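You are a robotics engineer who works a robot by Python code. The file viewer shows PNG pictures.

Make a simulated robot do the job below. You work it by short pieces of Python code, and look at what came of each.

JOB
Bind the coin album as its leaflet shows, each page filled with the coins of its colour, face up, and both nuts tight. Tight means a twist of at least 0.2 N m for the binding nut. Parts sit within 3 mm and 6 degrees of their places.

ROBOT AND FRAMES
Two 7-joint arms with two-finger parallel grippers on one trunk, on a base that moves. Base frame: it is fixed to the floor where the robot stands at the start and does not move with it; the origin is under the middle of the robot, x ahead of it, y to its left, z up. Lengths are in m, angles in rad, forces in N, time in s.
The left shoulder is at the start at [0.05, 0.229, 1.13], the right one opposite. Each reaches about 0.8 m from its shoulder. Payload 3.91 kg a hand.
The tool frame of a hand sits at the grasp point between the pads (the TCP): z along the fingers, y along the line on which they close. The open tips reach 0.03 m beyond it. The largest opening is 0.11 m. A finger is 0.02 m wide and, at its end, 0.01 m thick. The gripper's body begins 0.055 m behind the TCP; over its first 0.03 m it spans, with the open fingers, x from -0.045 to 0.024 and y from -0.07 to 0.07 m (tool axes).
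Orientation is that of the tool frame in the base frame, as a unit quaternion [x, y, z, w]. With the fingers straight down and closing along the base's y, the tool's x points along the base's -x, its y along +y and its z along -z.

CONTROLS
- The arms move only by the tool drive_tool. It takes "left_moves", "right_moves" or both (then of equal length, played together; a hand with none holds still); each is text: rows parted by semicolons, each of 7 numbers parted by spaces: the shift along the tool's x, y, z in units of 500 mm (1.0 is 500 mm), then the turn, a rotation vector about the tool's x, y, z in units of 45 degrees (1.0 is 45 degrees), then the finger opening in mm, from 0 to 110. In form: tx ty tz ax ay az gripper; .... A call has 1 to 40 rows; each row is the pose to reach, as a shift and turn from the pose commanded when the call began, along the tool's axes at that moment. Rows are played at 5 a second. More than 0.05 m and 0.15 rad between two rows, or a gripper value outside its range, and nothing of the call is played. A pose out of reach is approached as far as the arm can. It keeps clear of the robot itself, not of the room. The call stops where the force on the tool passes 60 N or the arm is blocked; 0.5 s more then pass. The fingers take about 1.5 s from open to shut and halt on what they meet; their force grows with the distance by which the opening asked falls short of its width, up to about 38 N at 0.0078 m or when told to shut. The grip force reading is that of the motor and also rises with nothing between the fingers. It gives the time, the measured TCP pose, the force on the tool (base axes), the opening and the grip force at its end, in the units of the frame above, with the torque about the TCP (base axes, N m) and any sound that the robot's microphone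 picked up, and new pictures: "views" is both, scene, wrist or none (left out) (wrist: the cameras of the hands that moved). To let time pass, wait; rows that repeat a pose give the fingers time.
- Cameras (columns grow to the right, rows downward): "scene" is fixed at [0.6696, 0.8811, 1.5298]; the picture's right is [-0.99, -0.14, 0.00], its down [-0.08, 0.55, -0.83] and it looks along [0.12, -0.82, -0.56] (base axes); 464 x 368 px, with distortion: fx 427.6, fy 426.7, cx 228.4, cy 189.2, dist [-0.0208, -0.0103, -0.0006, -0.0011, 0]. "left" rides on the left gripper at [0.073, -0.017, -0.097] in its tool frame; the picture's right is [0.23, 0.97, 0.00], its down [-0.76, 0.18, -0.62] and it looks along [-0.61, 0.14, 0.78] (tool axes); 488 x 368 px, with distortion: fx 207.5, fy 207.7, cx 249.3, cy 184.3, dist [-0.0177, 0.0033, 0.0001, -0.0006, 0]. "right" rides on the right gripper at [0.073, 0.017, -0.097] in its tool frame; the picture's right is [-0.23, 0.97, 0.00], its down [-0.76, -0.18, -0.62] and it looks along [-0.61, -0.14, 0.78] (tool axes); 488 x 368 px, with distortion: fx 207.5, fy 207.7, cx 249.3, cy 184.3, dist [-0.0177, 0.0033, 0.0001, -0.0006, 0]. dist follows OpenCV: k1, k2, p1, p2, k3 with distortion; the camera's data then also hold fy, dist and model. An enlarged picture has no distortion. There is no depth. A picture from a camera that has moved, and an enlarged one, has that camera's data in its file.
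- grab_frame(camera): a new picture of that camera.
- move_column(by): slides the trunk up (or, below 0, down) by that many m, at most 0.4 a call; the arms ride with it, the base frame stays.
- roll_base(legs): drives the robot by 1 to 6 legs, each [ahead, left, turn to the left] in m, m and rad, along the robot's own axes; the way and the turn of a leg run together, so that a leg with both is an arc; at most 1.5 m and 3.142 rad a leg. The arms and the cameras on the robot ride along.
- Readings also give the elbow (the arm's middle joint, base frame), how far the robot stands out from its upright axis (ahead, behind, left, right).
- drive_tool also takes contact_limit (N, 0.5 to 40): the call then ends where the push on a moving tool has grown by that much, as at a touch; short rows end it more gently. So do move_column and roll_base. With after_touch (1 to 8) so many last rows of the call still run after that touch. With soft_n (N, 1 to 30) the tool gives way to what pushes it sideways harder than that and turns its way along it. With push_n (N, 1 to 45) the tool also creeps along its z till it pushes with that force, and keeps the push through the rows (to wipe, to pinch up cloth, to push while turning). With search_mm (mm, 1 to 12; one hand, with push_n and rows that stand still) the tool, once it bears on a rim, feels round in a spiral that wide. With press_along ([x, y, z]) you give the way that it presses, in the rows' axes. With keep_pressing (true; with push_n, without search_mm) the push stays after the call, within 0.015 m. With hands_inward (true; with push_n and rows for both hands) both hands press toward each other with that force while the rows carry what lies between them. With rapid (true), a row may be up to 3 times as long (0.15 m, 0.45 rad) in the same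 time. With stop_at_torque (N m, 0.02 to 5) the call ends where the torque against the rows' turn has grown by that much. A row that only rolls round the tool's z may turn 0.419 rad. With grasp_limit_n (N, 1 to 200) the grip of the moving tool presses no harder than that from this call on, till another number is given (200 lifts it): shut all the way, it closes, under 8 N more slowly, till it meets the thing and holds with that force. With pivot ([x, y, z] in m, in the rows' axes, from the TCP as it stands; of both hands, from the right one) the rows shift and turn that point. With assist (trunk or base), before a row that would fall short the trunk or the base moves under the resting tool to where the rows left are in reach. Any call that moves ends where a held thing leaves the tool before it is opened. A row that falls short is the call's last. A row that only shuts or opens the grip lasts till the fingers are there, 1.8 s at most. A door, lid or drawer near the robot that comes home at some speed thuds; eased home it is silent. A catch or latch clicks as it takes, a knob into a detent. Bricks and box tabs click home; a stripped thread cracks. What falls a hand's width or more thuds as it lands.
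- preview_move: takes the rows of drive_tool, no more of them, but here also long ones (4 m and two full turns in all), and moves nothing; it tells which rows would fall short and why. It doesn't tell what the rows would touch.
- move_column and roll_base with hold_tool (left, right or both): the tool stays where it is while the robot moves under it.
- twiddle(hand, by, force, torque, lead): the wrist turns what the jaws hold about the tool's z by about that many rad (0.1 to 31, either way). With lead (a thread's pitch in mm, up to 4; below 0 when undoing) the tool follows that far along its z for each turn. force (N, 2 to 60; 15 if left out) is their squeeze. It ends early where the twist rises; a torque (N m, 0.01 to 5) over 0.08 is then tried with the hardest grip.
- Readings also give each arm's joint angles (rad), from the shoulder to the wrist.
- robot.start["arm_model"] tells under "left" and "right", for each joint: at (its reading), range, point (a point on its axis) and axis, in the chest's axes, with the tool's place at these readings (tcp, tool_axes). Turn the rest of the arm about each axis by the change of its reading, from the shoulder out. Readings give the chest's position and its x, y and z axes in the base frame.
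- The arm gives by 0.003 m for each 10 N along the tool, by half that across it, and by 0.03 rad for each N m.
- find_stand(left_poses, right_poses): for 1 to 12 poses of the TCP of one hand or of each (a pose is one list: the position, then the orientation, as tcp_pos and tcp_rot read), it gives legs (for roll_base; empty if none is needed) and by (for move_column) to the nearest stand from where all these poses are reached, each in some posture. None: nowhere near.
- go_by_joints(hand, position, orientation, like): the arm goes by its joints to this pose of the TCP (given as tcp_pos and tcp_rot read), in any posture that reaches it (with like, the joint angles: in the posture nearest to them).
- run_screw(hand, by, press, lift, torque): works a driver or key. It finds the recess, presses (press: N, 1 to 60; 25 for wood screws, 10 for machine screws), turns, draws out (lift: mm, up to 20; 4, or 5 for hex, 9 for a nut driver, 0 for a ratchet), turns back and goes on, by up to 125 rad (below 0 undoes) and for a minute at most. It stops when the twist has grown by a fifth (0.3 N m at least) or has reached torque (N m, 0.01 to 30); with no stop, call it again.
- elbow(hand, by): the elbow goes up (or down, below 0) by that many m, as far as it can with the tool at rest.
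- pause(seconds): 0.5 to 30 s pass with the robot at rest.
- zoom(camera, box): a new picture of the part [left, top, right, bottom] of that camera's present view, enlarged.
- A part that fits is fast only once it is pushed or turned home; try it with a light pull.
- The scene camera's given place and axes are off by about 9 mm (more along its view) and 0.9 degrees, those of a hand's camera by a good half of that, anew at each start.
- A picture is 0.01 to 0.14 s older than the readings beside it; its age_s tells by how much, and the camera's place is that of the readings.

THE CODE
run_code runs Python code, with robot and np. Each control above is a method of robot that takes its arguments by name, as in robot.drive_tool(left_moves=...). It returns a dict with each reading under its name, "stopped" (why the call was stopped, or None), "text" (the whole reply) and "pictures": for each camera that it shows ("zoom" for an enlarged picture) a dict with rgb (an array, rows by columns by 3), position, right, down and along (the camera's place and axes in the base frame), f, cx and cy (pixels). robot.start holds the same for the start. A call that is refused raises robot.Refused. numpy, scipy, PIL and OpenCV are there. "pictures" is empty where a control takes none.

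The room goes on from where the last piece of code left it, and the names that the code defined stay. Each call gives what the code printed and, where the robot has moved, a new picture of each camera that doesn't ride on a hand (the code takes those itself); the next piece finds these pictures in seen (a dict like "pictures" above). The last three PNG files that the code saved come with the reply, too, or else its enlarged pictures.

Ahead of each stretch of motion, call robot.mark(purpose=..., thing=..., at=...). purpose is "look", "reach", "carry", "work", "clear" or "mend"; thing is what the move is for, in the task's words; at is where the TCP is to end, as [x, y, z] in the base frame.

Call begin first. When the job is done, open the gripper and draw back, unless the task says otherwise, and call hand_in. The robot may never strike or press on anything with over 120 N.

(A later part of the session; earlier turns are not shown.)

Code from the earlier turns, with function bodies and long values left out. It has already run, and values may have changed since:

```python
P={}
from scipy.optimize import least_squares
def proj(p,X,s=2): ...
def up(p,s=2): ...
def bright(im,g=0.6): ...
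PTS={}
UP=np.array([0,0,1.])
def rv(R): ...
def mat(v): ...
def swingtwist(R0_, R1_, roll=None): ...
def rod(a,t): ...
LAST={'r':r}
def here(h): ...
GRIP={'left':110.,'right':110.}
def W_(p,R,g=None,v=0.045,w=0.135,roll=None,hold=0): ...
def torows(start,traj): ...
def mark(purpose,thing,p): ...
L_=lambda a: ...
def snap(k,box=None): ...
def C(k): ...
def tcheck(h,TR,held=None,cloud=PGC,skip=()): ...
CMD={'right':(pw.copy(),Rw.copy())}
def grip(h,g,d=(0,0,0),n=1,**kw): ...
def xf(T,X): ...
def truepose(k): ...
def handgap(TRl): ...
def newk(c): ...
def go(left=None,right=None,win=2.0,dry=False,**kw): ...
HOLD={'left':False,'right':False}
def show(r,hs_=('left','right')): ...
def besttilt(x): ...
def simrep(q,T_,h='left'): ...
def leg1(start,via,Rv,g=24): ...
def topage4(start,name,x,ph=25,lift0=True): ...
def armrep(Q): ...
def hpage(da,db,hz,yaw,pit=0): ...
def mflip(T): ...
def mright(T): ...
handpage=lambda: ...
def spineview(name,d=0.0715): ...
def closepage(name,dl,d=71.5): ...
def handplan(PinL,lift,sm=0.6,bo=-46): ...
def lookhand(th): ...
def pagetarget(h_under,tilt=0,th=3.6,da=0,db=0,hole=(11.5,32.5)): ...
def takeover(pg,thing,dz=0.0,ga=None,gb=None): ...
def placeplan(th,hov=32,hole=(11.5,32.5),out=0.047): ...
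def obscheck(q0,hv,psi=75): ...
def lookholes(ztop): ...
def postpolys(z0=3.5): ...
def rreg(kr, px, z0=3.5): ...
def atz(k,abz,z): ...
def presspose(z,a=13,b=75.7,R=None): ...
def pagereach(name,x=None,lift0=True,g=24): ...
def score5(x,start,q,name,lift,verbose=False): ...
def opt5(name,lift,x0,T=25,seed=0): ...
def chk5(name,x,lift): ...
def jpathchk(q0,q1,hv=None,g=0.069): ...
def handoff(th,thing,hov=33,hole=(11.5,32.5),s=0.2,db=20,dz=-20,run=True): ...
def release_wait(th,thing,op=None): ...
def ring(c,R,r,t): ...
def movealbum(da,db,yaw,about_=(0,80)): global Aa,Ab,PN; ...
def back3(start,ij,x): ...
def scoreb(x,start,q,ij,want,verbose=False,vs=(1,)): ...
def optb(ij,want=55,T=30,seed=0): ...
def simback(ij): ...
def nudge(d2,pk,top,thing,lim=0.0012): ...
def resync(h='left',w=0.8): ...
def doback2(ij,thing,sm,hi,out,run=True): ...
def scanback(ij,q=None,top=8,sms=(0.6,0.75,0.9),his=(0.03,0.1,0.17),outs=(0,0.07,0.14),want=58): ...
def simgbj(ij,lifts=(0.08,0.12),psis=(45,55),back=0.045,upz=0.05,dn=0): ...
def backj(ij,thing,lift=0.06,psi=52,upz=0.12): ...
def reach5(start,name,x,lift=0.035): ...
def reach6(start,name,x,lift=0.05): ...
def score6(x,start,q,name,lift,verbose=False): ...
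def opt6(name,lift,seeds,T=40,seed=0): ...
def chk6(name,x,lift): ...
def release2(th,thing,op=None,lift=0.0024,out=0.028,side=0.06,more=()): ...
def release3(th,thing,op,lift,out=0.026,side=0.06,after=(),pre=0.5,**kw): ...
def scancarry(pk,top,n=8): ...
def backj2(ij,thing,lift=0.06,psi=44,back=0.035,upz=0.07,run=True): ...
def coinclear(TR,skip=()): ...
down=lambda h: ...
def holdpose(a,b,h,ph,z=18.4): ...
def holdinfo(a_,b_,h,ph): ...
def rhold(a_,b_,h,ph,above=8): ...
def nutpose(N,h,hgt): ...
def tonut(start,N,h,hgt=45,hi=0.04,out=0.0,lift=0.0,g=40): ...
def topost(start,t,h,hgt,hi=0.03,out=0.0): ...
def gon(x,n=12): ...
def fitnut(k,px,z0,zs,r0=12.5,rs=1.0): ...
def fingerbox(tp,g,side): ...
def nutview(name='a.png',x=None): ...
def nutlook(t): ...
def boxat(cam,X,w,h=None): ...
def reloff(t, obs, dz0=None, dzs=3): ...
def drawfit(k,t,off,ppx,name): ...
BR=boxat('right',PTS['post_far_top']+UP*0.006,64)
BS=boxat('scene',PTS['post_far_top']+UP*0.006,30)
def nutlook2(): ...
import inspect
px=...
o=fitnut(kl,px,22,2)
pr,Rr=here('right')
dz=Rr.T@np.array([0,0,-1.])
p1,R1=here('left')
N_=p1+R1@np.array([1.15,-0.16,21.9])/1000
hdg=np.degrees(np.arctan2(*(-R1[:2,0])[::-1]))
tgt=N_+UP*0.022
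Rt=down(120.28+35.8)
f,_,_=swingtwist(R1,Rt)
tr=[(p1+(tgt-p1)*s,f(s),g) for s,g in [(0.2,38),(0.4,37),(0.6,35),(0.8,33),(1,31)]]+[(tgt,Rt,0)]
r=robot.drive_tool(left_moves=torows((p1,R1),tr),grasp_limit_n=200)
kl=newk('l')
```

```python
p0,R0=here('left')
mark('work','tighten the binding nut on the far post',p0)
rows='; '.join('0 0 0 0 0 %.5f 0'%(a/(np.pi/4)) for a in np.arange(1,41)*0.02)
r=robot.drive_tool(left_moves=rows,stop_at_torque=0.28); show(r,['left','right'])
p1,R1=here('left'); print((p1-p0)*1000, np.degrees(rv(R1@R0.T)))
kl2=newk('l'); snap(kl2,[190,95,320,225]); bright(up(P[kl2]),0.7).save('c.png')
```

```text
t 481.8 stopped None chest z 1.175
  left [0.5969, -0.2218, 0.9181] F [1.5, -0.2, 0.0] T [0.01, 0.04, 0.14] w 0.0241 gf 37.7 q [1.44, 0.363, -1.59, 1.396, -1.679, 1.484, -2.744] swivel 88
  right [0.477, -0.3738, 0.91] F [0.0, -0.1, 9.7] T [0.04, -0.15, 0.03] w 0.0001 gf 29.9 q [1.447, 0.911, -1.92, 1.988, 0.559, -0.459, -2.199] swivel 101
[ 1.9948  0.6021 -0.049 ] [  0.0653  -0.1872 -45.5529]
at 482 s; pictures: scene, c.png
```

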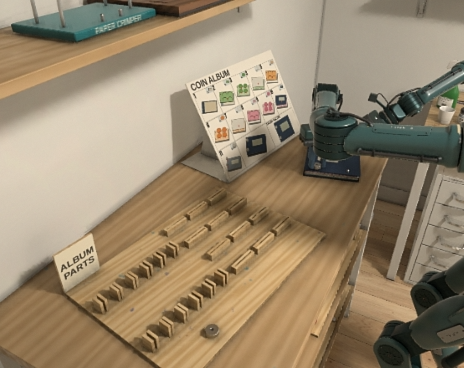

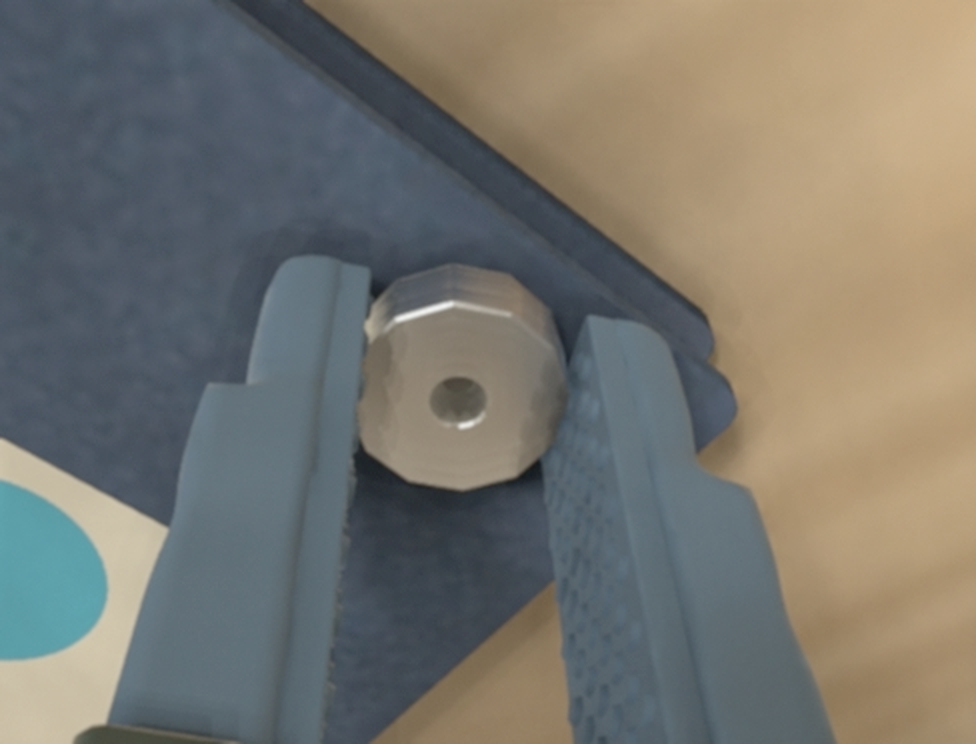

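```python
def regrip(back_deg,g=31):
    # open a little, roll back by a whole number of flats, shut again
    a=np.radians(back_deg); n=int(np.ceil(a/0.41))
    rows=['0 0 0 0 0 0 %d'%g]+['0 0 0 0 0 %.5f %d'%(-a*i/n/(np.pi/4),g) for i in range(1,n+1)]+['0 0 0 0 0 %.5f 0'%(-a/(np.pi/4))]
    r=robot.drive_tool(left_moves='; '.join(rows)); show(r,['left']); return r
def turnon(a,step,stop,**kw):
    n=int(np.ceil(a/step)); p0,R0=here('left')
    r=robot.drive_tool(left_moves='; '.join('0 0 0 0 0 %.5f 0'%(a*i/n/(np.pi/4)) for i in range(1,n+1)),stop_at_torque=stop,**kw); show(r,['left','right'])
    p1,R1=here('left'); print('moved',((p1-p0)*1000).round(1), np.degrees(rv(R1@R0.T)).round(1)); return r
mark('work','tighten the binding nut on the far post',p1)
r=regrip(180)
if not r['stopped']:
    r=turnon(3.0,0.075,0.28)
kl2=newk('l'); snap(kl2,[190,95,320,225]); bright(up(P[kl2]),0.7).save('c.png')
kr,ks=nutlook2()
```

```text
t 484.7 stopped None chest z 1.1749
  left [0.5968, -0.2217, 0.9186] F [0.8, 0.7, 0.3] T [0.01, -0.05, 0.08] w 0.0241 gf 37.7 q [1.358, 0.36, -1.464, 1.396, -1.772, 1.564, 0.386] swivel 81
t 488.6 stopped stopped in row 16 (left hand): the torque grew by the amount asked; the commanded pose is now the measured one chest z 1.1749
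  left [0.5968, -0.2231, 0.9183] F [1.3, -1.2, 1.1] T [-0.02, -0.02, -0.06] w 0.0244 gf 37.8 q [1.393, 0.361, -1.517, 1.395, -1.737, 1.531, -0.651] swivel 84
  right [0.4769, -0.3739, 0.91] F [0.2, 0.3, 9.4] T [0.01, -0.16, -0.01] w 0.0001 gf 29.6 q [1.447, 0.911, -1.92, 1.988, 0.559, -0.459, -2.199] swivel 101
  NOTE ['stopped in row 16 (left hand): the torque grew by the amount asked; the commanded pose is now the measured one']
moved [-0.2 -2.9 -0.8] [ -0.   -0.4 -59.8]
at 489 s; pictures: scene, c.png, a.png, b.png
```

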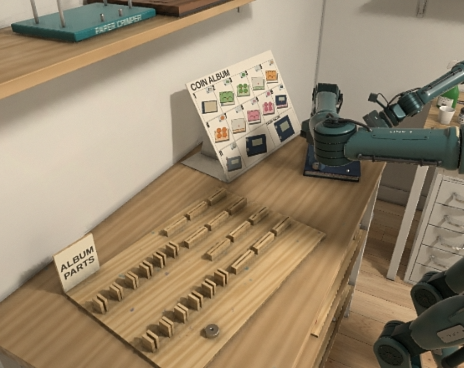

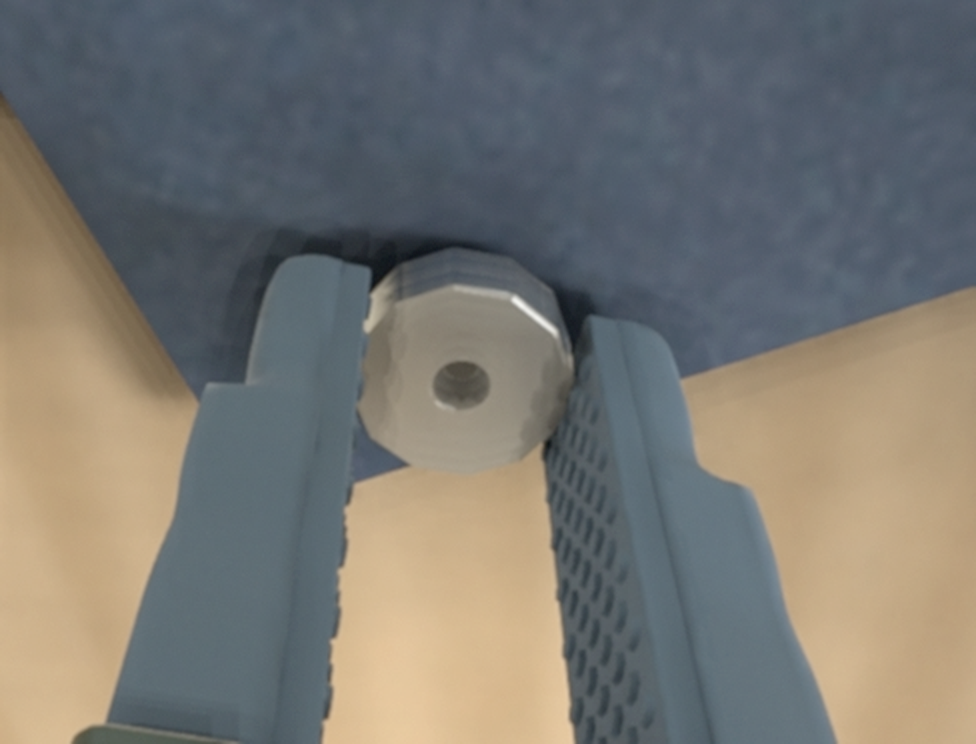

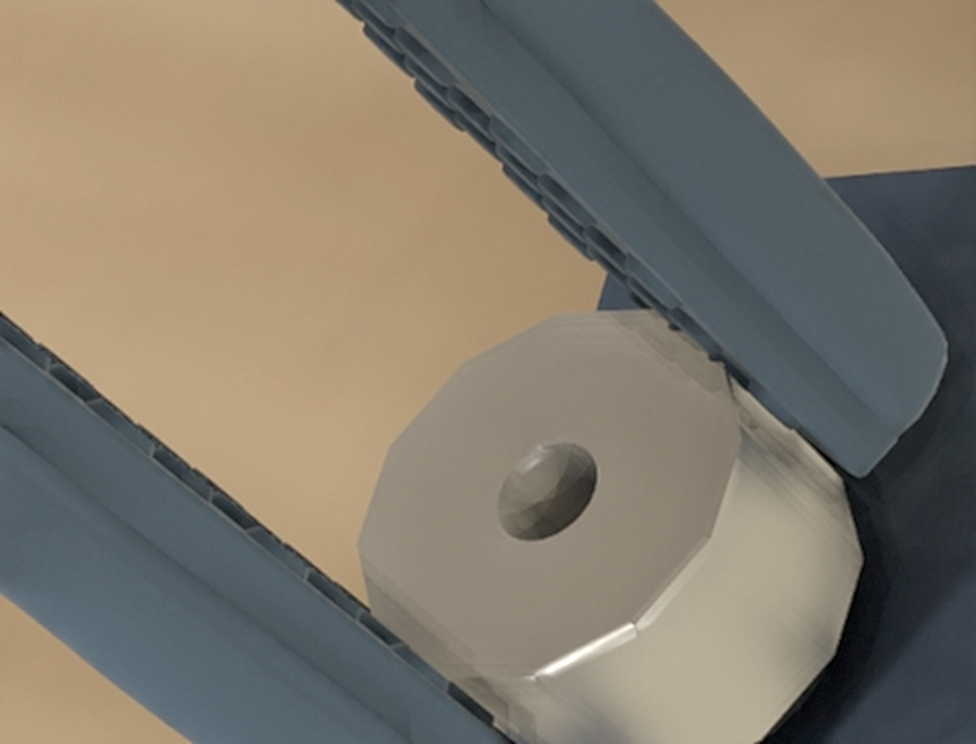

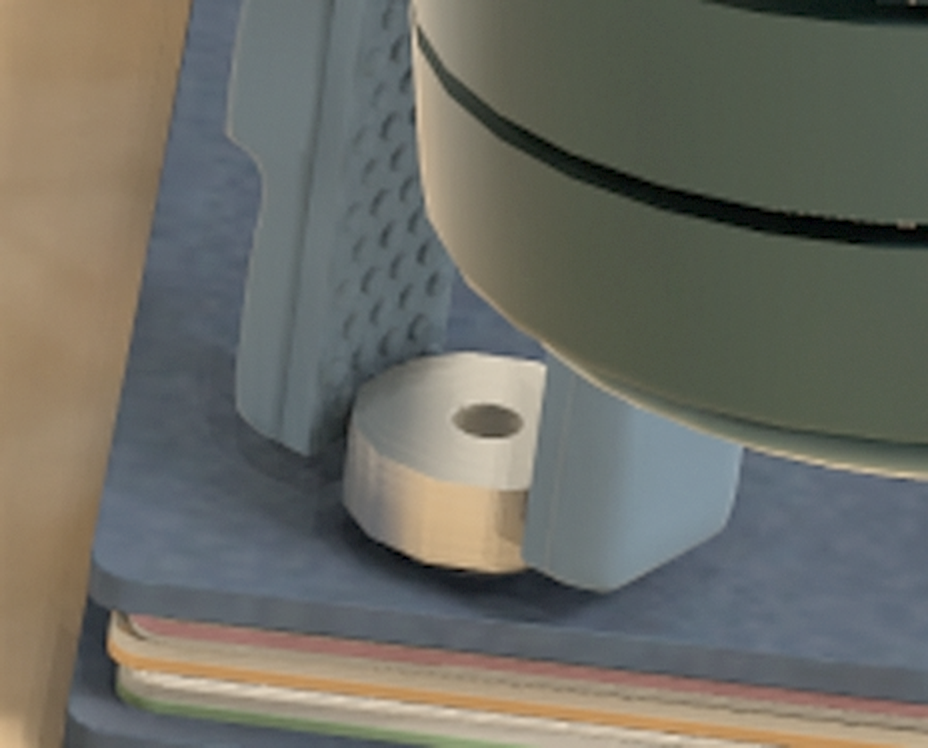

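```python
r=turnon(0.16,0.02,0.45)
print(r['left_wrist_torque'])
kl2=newk('l'); snap(kl2,[190,95,320,225]); bright(up(P[kl2]),0.7).save('c.png')
```

```text
t 489.7 stopped stopped in row 3 (left hand): the torque grew by the amount asked; the commanded pose is now the measured one chest z 1.1749
  left [0.5971, -0.2228, 0.9183] F [-0.2, -1.7, 0.3] T [-0.01, 0.02, 0.02] w 0.0245 gf 37.7 q [1.391, 0.363, -1.517, 1.396, -1.735, 1.527, -0.675] swivel 84
  right [0.477, -0.3738, 0.91] F [0.5, 0.4, 10.0] T [0.05, -0.15, -0.03] w 0.0001 gf 29.9 q [1.447, 0.911, -1.92, 1.988, 0.559, -0.459, -2.199] swivel 101
  NOTE ['stopped in row 3 (left hand): the torque grew by the amount asked; the commanded pose is now the measured one']
moved [-0.3  1.1 -0.7] [-0.2  0.1 -1.2]
[-0.01, 0.02, 0.02]
at 490 s; pictures: scene, c.png
```

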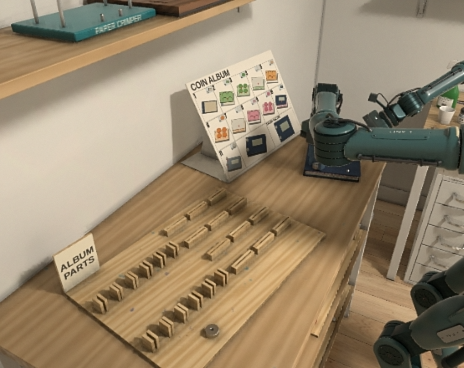

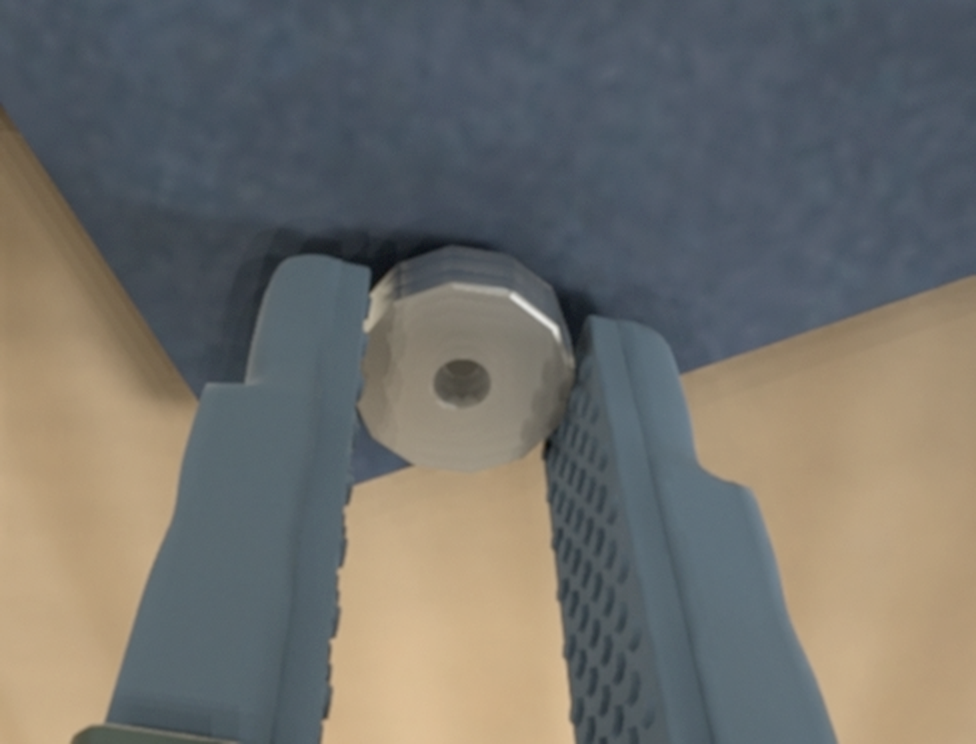

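```python
ks='s_n2_%d'%len(P); snap(ks,boxat('scene',PTS['nut2'],24)); bright(up(P[ks]),0.8).save('b.png')
print(proj(C(ks),PTS['nut2'],2))
p1,R1=here('left'); CMD['left']=(p1,R1); print(np.degrees(np.arctan2(R1[1,0],R1[0,0])))
q=np.array(LAST['r']['left_joint angles'])
GRIP['left']=36; HOLD['left']=False
for h in (-30,0):
    Wl=tonut(CMD['left'],PTS['nut2'],h,hgt=30,hi=0.04,out=0.0,lift=0.035,g=40)
    TR=go(left=Wl,dry=True)['left']; tcheck('left',TR); print(handgap(TR)); simrep(q,TR)
```

```text
[[493.5812 378.1725]]
-130.55329290187058
19 rows; every row is in reach
left hand (0.032, 'board', 18) wrist (0.143, 'shelf', 8)
100
    swivel 97 marg 0.39(j6) q2max 1.55 q6min 1.42 [ 1.31  1.5  -1.47  1.02 -1.5   1.42 -0.44]
    swivel 97 marg 0.40(j6) q2max 1.55 q6min 1.42 [ 1.34  1.5  -1.51  1.02 -1.5   1.42 -0.44]
20 rows; every row is in reach
left hand (0.032, 'board', 19) wrist (0.142, 'shelf', 10)
100
    swivel 97 marg 0.39(j6) q2max 1.55 q6min 1.42 [ 1.3   1.5  -1.46  1.02 -1.5   1.42  0.09]
    swivel 97 marg 0.40(j6) q2max 1.55 q6min 1.42 [ 1.34  1.5  -1.5   1.02 -1.5   1.42  0.09]
at 490 s; pictures: scene, b.png
```

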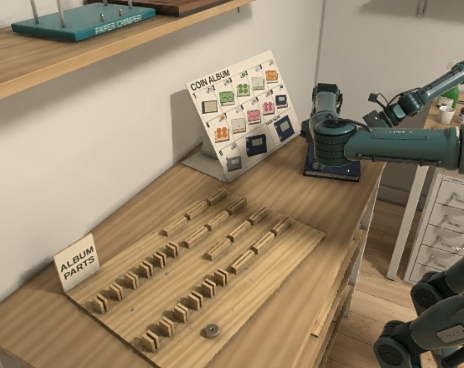

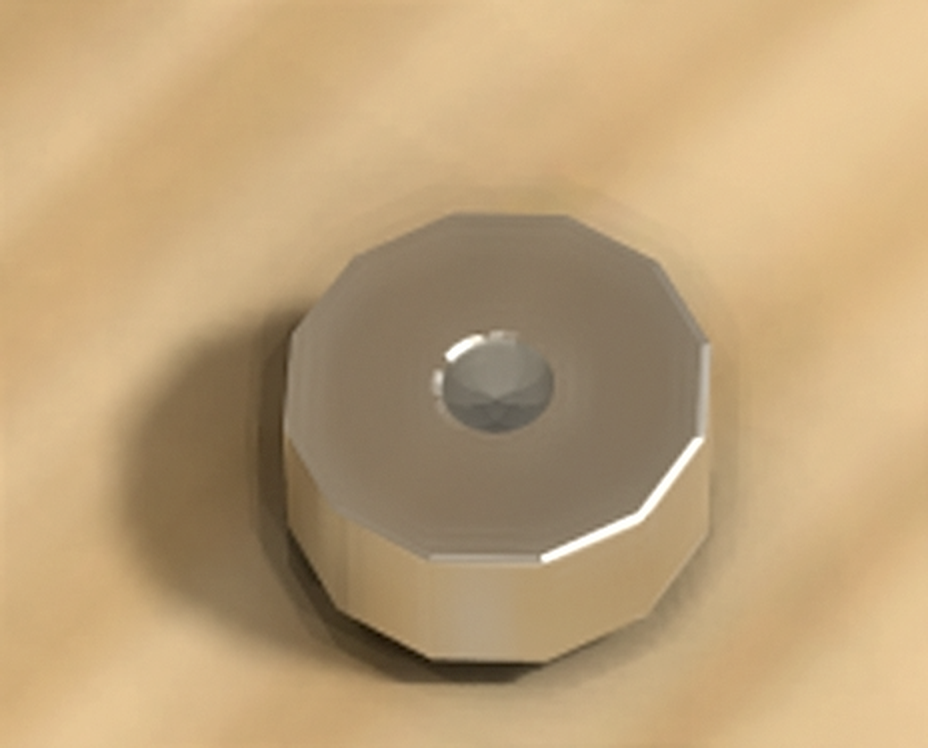

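```python
px=np.array([(455,213),(566,216),(657,261),(709,343),(703,437),(640,518),(543,560),(430,558),(336,511),(285,428),(293,336),(355,257)],float)
q_=C(ks)
def f(x):
    a=x[2]+np.arange(12)*np.pi/6; X=np.c_[x[0]+x[3]*np.cos(a),x[1]+x[3]*np.sin(a),np.full(12,0.8797)]
    uv=proj(q_,X,2); j=np.linalg.norm(px[:,None]-uv[None],axis=2).argmin(1); return (uv[j]-px).ravel()
s=min((least_squares(f,[0.7911,0.390,t,0.0127]) for t in np.radians([0,10,20])),key=lambda s:s.cost)
th=np.degrees(s.x[2])%30; print(s.x,th,np.sqrt(np.mean(s.fun**2)))
h2=(th+15)%30-30; print('heading',h2)
N2=np.array([s.x[0],s.x[1],0.8797])
mark('clear','binding nut on the far post',CMD['left'][0]+UP*0.035)
grip('left',36)
Wl=tonut(CMD['left'],N2,h2,hgt=30,hi=0.04,out=0.0,lift=0.035,g=40)
mark('reach','second binding nut',Wl[-1]['p'])
r=go(left=Wl)
kl=newk('l'); snap(kl,[200,100,320,220]); bright(up(P[kl]),0.7).save('c.png')
kr,ks2=nutlook2()
```

```text
[0.7908 0.3905 0.3993 0.0129] 22.879375521371287 1.125467422644238
heading -22.120624478628713
t 490.3 stopped None chest z 1.175
  left [0.5968, -0.2224, 0.9187] F [-0.1, -0.3, -0.8] T [0.01, -0.02, -0.06] w 0.036 gf 0.1 q [1.391, 0.363, -1.517, 1.395, -1.737, 1.527, -0.675] swivel 84
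t 494.6 stopped None chest z 1.175
  left [0.7893, 0.3898, 0.93] F [-0.3, -0.6, 0.2] T [0.03, 0.03, -0.01] w 0.0401 gf 0.0 q [1.189, 1.501, -1.347, 1.025, -1.51, 1.422, -0.295] swivel 97
  left rows 19, miss mm [-0.3  0.7  1.4] deg [-0.07 -0.09  0.06]
at 495 s; pictures: scene, c.png, a.png, b.png
```

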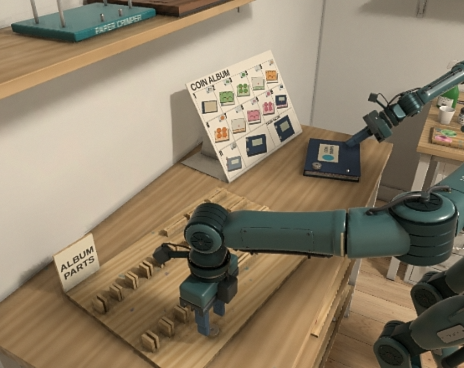

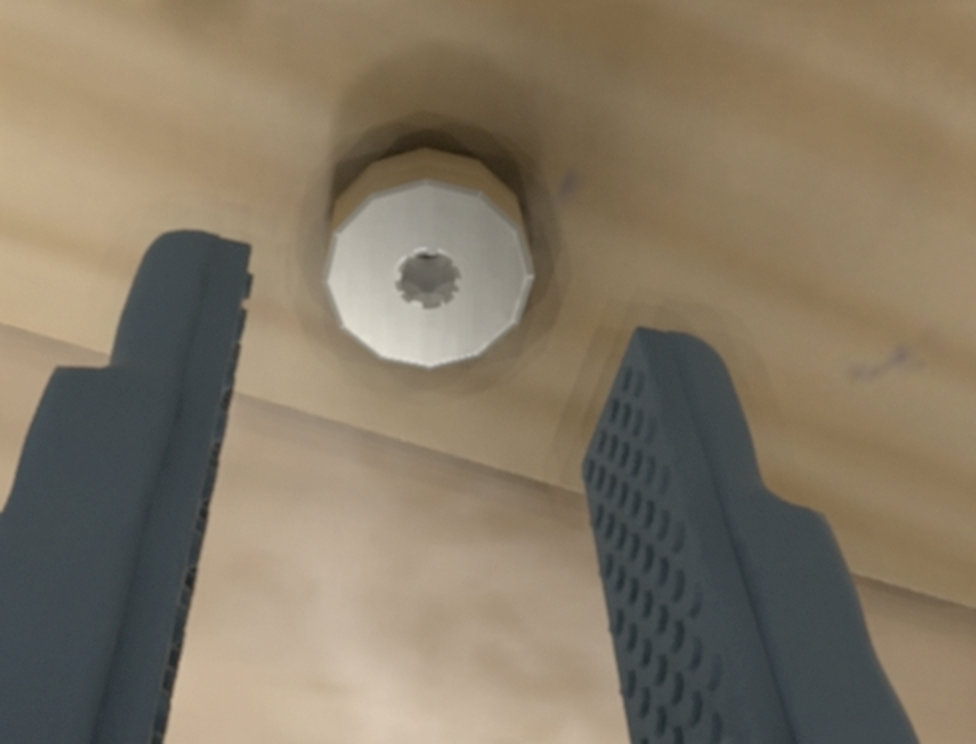

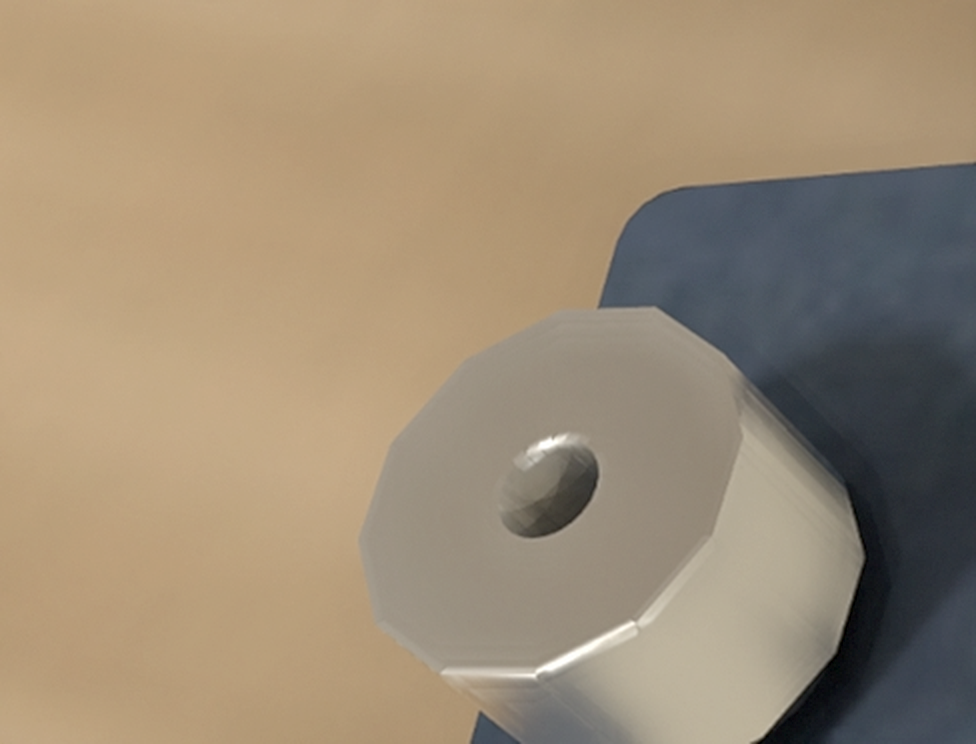

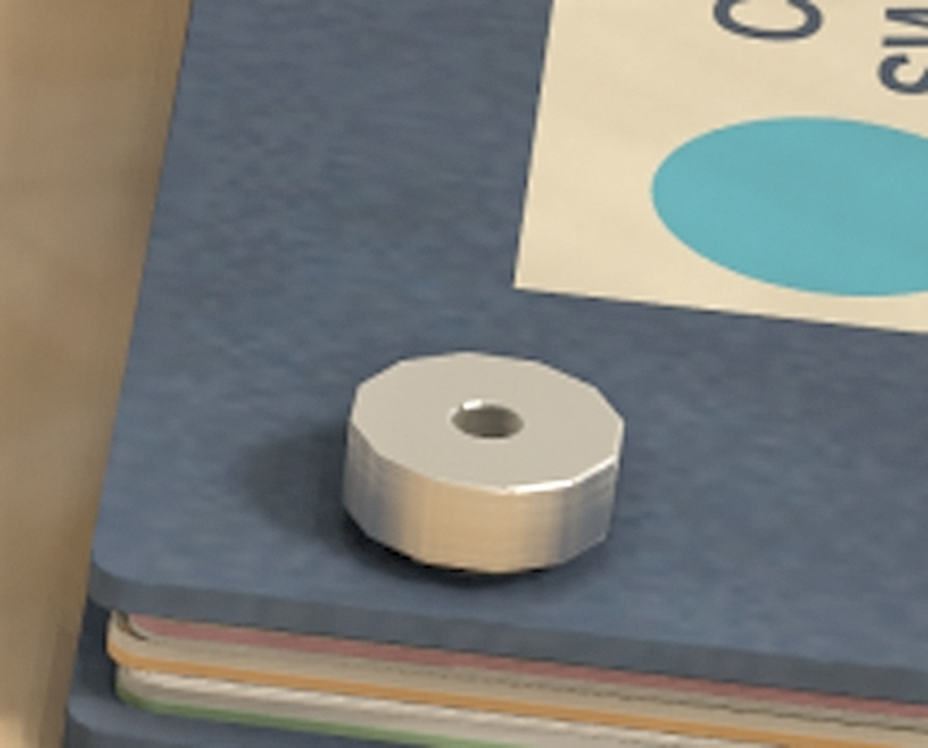

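```python
px=[(426,180),(478,191),(518,228),(534,275),(521,321),(481,355),(430,367),(379,358),(341,326),(327,280),(336,234),(374,197)]
x=fitnut(kl,px,49.5,2,r0=12.75,rs=0.2)
BRf,BSf=BR,BS
BR=boxat('right',PTS['post_near_top']+UP*0.006,64); BS=boxat('scene',PTS['post_near_top']+UP*0.006,30)
kr0,ks0=nutlook2(); print(proj(C(kr0),PTS['post_near_top'],2),proj(C(ks0),PTS['post_near_top'],2))
ksn='s_n2_%d'%len(P); snap(ksn,boxat('scene',N2+UP*0.015,70)); bright(up(P[ksn]),0.8).save('c.png')
```

```text
nut in tool [-1.02  0.67 49.99] turn 14.9 R 12.70 rms 1.16
[[602.5095 429.6605]] [[459.188  444.0334]]
at 495 s; pictures: a.png, b.png, c.png
```

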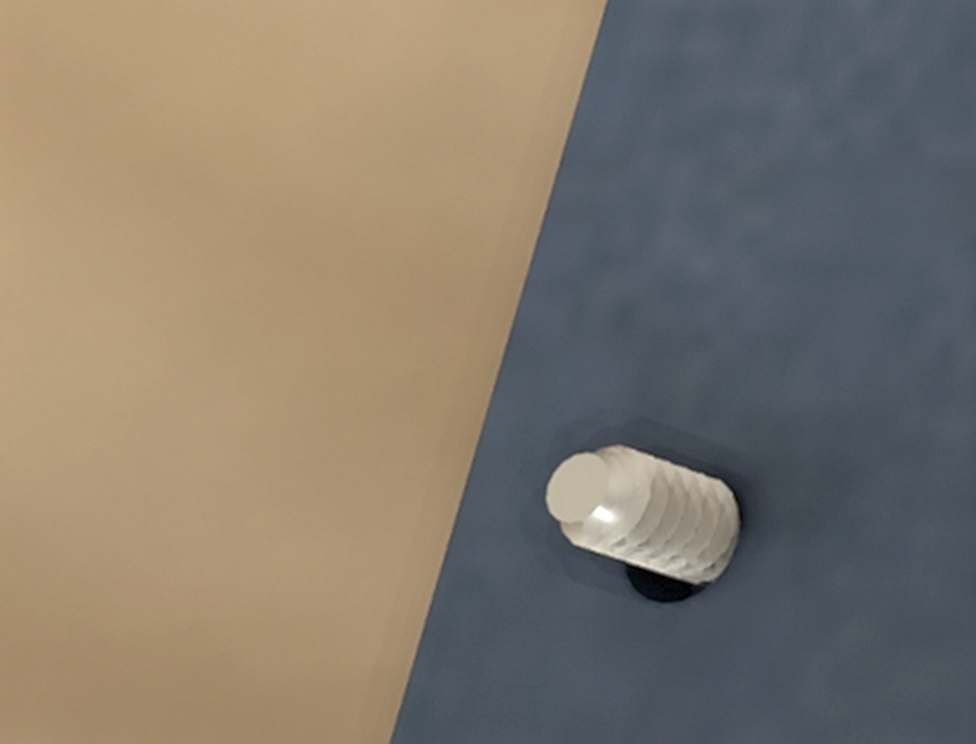

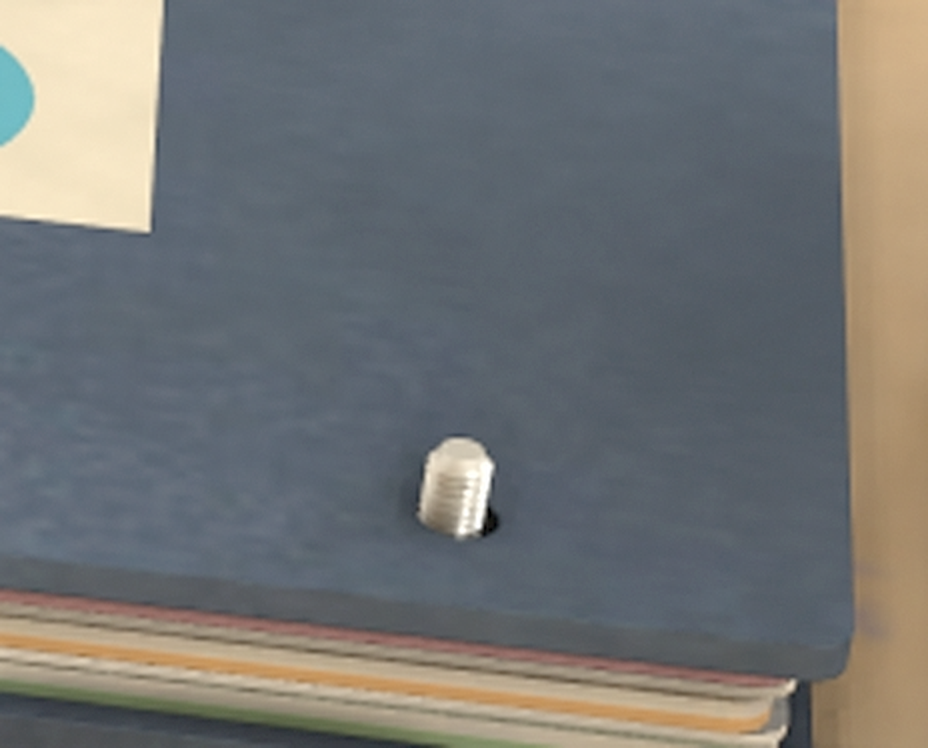

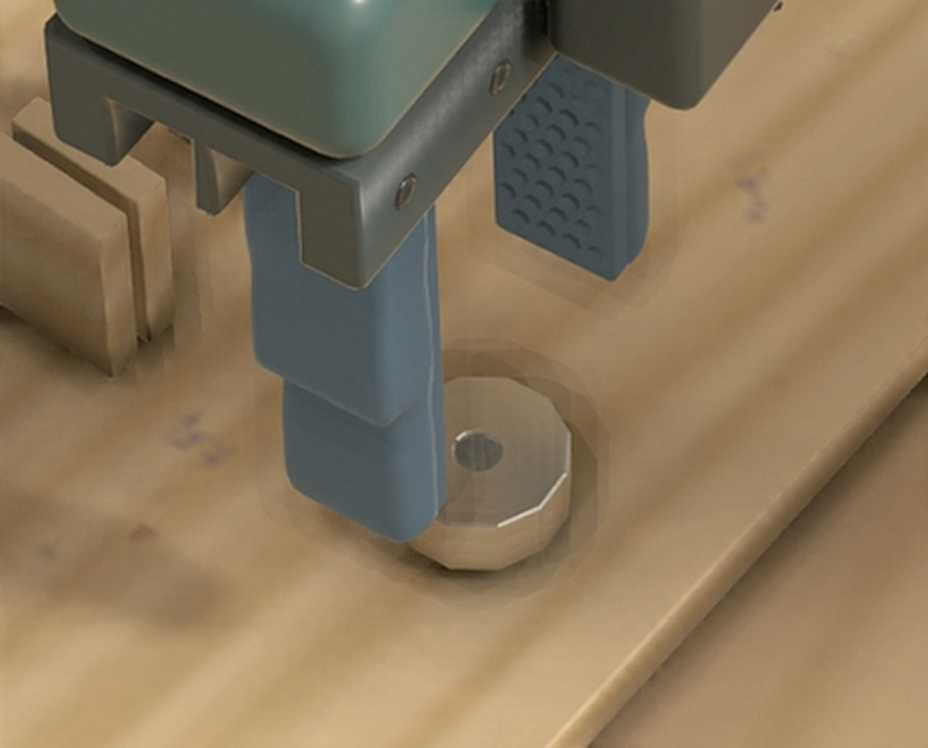

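```python
p,R=CMD['left']; tgt=p+R@np.array([-1.02,0.67,27.7])/1000
mark('reach','second binding nut',tgt)
r=go(left=[W_(tgt,R,33,v=0.012)])
k=nutview('a.png',np.array([0,0,22.3,np.radians(15),12.7]))
ksn='s_n2_%d'%len(P); snap(ksn,boxat('scene',N2+UP*0.005,50)); bright(up(P[ksn]),0.8).save('c.png')
```

```text
t 495.9 stopped None chest z 1.175
  left [0.7878, 0.389, 0.9017] F [-0.1, 0.3, 0.0] T [0.0, -0.02, -0.02] w 0.0335 gf 0.0 q [1.131, 1.485, -1.377, 1.014, -1.475, 1.344, -0.297] swivel 101
  left rows 5, miss mm [1.7 0.3 1.8] deg [ 0.2  -0.07  0.15]
at 496 s; pictures: scene, a.png, c.png
```

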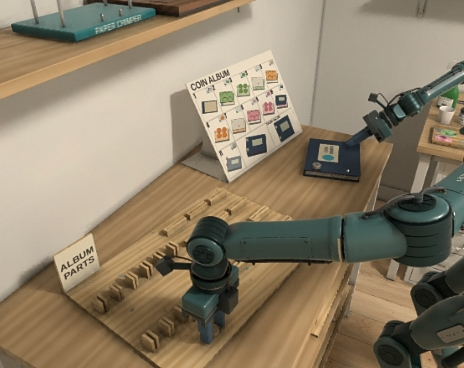

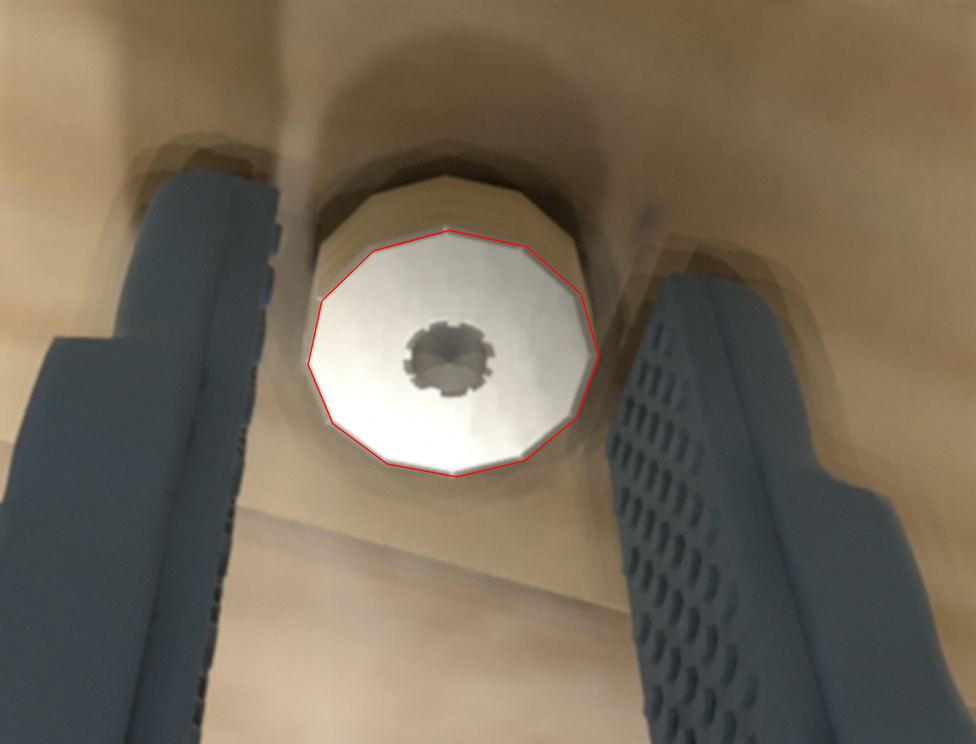

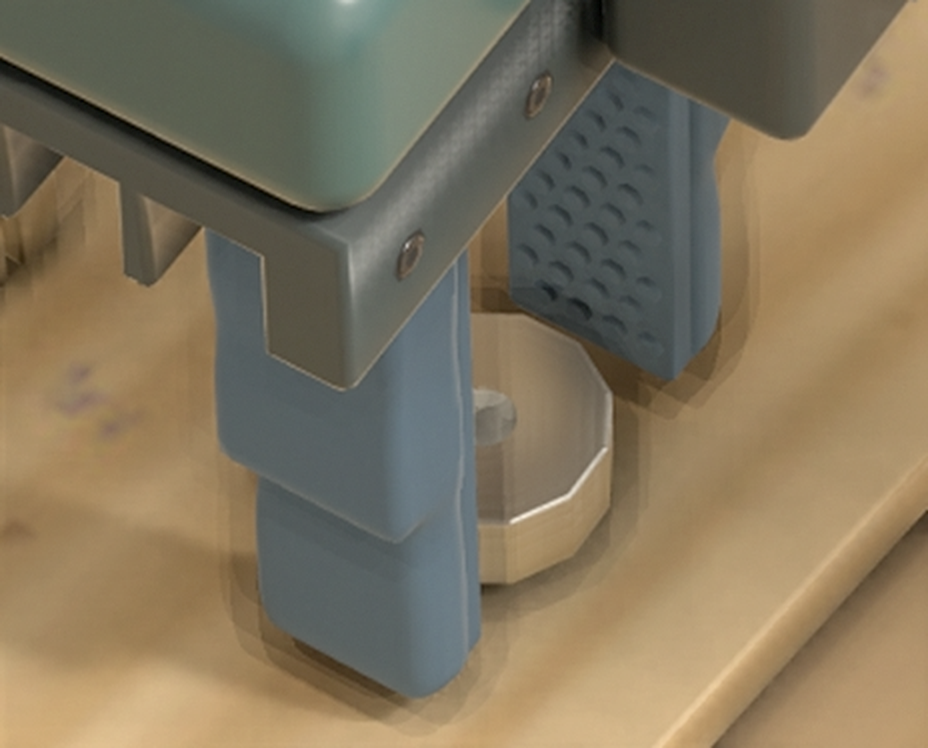

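```python
r=grip('left',0,grasp_limit_n=30); HOLD['left']=True; GRIP['left']=24
k=nutview('a.png',np.array([0,0,22.3,np.radians(15),12.7]))
q=np.array(r['left_joint angles'])
Wl=topost(CMD['left'],'post_near_top',48,hgt=8)
TR=go(left=Wl,dry=True)['left']; tcheck('left',TR); print(handgap(TR)); simrep(q,TR)
p,R=Wl[-1]['p'],Wl[-1]['R']
TR2=[(p-UP*0.014,R@rod(np.array([0,0,1.]),a),33) for a in np.linspace(0,5.5,23)]
tcheck('left',TR2); print(handgap(TR2)); print(p)
```

```text
t 496.8 stopped None chest z 1.1756
  left [0.7893, 0.3896, 0.9031] F [0.3, -1.1, 1.0] T [-0.02, 0.03, -0.03] w 0.0234 gf 27.6 q [1.129, 1.485, -1.377, 1.016, -1.473, 1.34, -0.295] swivel 101
21 rows; every row is in reach
left hand (0.008, 'board', 0) wrist (0.126, 'board', 0)
74
    swivel 75 marg 0.29(j7) q2max 1.60 q6min 1.36 [ 1.3   0.33 -1.4   1.67 -1.82  1.68  2.71]
    swivel 78 marg 0.28(j7) q2max 1.60 q6min 1.36 [ 1.33  0.34 -1.44  1.67 -1.79  1.64  2.72]
left hand (0.028, 'table', 0) wrist (0.146, 'table', 0)
34
[ 0.5094 -0.2183  0.929 ]
at 497 s; pictures: scene, a.png
```

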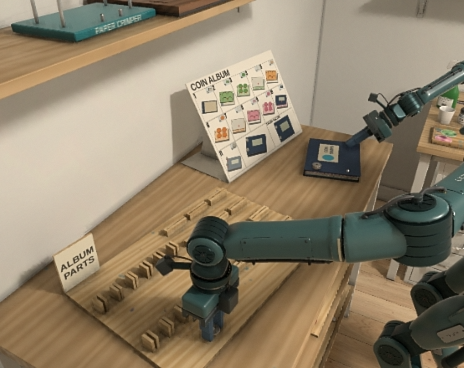

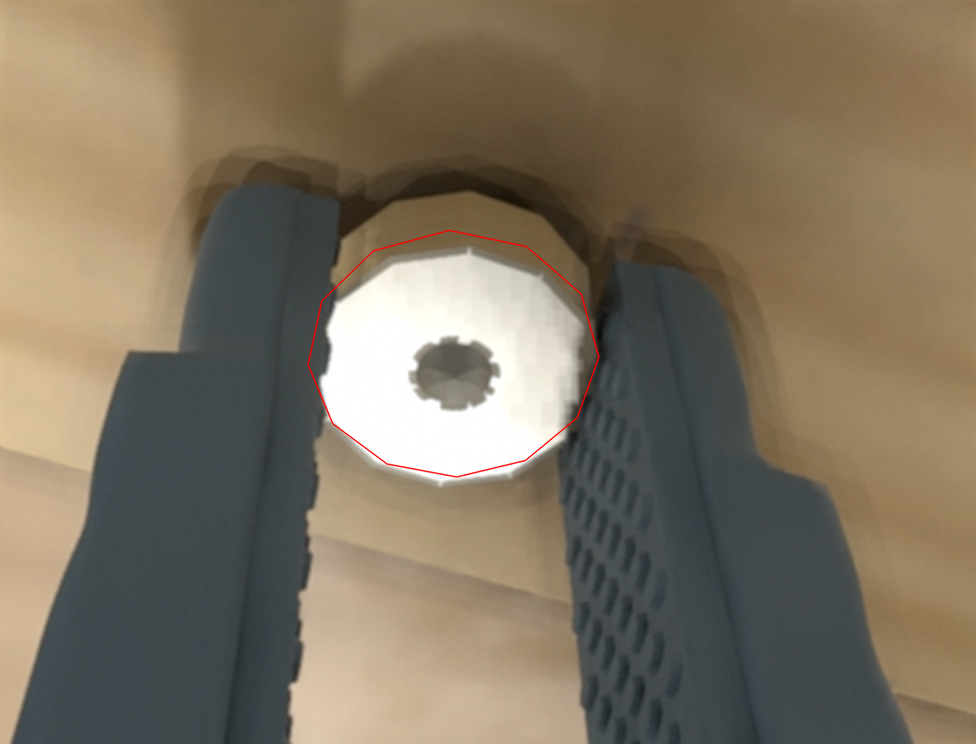

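```python
kl=newk('l')+'a'; snap(kl,[222,135,282,181]); up(P[kl]).save('a.png')
ksn='s_n2_%d'%len(P); snap(ksn,boxat('scene',N2+UP*0.000,30)); bright(up(P[ksn]),0.8).save('c.png')
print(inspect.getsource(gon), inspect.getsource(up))
```

```text
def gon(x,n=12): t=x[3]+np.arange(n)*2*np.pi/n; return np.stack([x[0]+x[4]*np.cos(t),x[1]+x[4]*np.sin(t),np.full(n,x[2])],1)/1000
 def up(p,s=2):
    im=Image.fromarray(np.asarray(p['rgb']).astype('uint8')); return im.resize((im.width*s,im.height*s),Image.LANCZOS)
at 497 s; pictures: a.png, c.png
```

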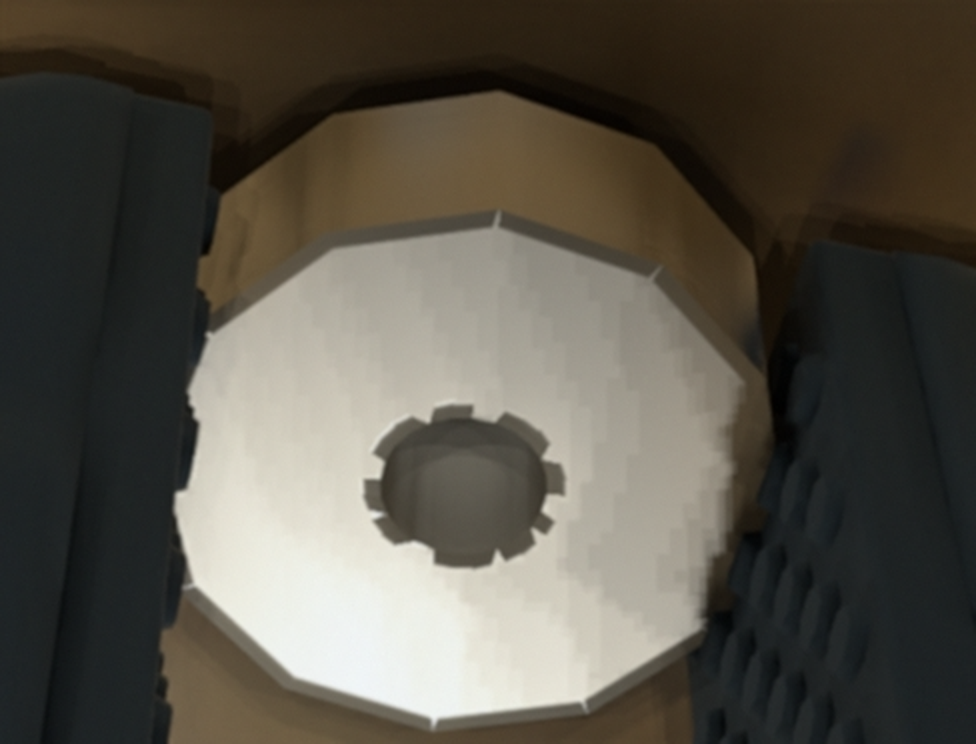

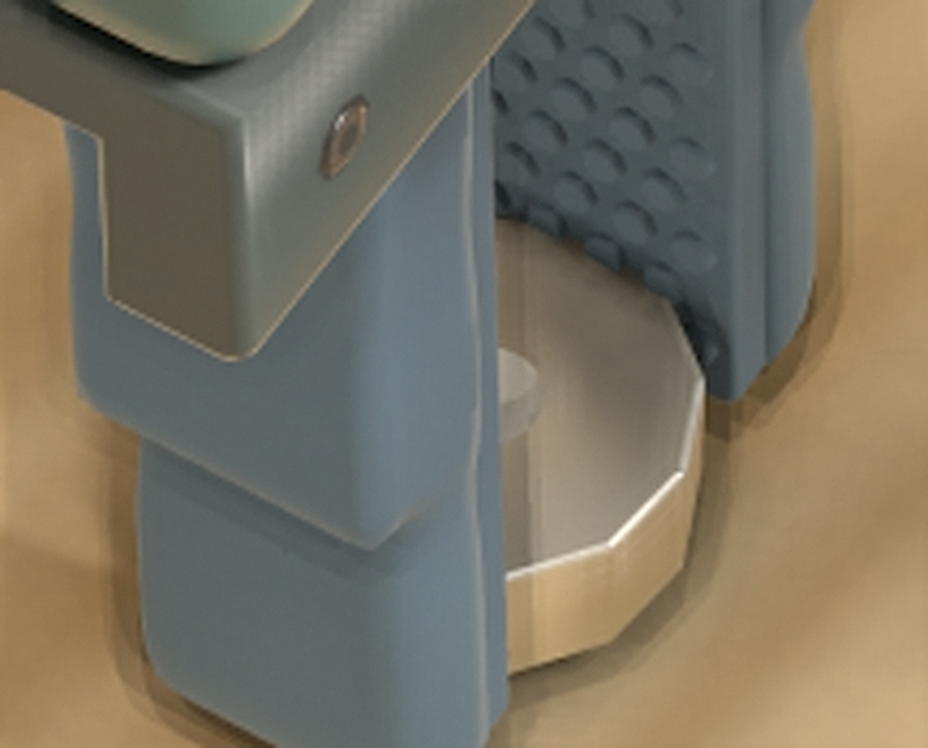

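```python
def fitnut6(k,sets,x0=None):
    tp=truepose(k); q=C(k)
    def model(x,kind):
        R_,z={'out':(x[6],0.4),'in':(x[7],0),'bot':(x[6],x[8])}[kind]
        a=x[3]+np.arange(12)*np.pi/6; X=np.c_[R_*np.cos(a),R_*np.sin(a),np.full(12,z)]
        return (X@mat([x[4],x[5],0]).T+x[:3])/1000
    def f(x):
        o=[]
        for kind,px in sets.items():
            px=np.array(px,float); uv=proj(q,xf(tp,model(x,kind)),2); j=np.linalg.norm(px[:,None]-uv[None],axis=2).argmin(1); o.append((uv[j]-px).ravel()/1.5)
        return np.r_[np.concatenate(o),(x[6]-12.75)/0.1,(x[7]-12.25)/0.3,(x[8]-9.3)/0.5]
    s=min((least_squares(f,[-1,0,22.3,t,0,0,12.75,12.25,9.3]) for t in np.radians([0,10,20])),key=lambda s:s.cost); x=s.x
    sd=np.sqrt(np.diag(np.linalg.inv(s.jac.T@s.jac)))
    print('centre',x[:3].round(2),'turn %.1f'%(np.degrees(x[3])%30),'tilt',np.degrees(x[4:6]).round(1),'sd',np.degrees(sd[4:6]).round(1),sd[:3].round(2),'R',x[6:].round(2),'rms %.2f'%np.sqrt(np.mean(s.fun[:-3]**2))); return x
x=fitnut6(kl,{'out':[(499,210),(660,265),(326,234),(284,687),(434,730),(589,713)],'in':[(497,226),(651,278),(332,247),(190,585),(291,678),(433,718),(584,702),(743,383)],'bot':[(497,90),(333,115),(653,141),(753,256)]})
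```

```text
centre [-0.52  0.24 20.79] turn 22.2 tilt [-0.4  2.8] sd [0.2 0.2] [0.55 0.14 0.86] R [12.8  12.15  9.16] rms 1.54
at 497 s; pictures: none, as the robot has not moved
```

```python
ks_=[k for k in P if k.startswith('l')][-6:]; print(ks_)
kb=ks_[-3]; print(kb,P[kb]['rgb'].shape)
im=up(P[kb],6).crop((280*3,150*3,620*3,500*3)); im.save('a.png')
```

```text
['l176', 'l178', 'l179', 'l182a', 'l183a', 'l184a']
l182a (372, 488, 3)
at 497 s; pictures: a.png
```

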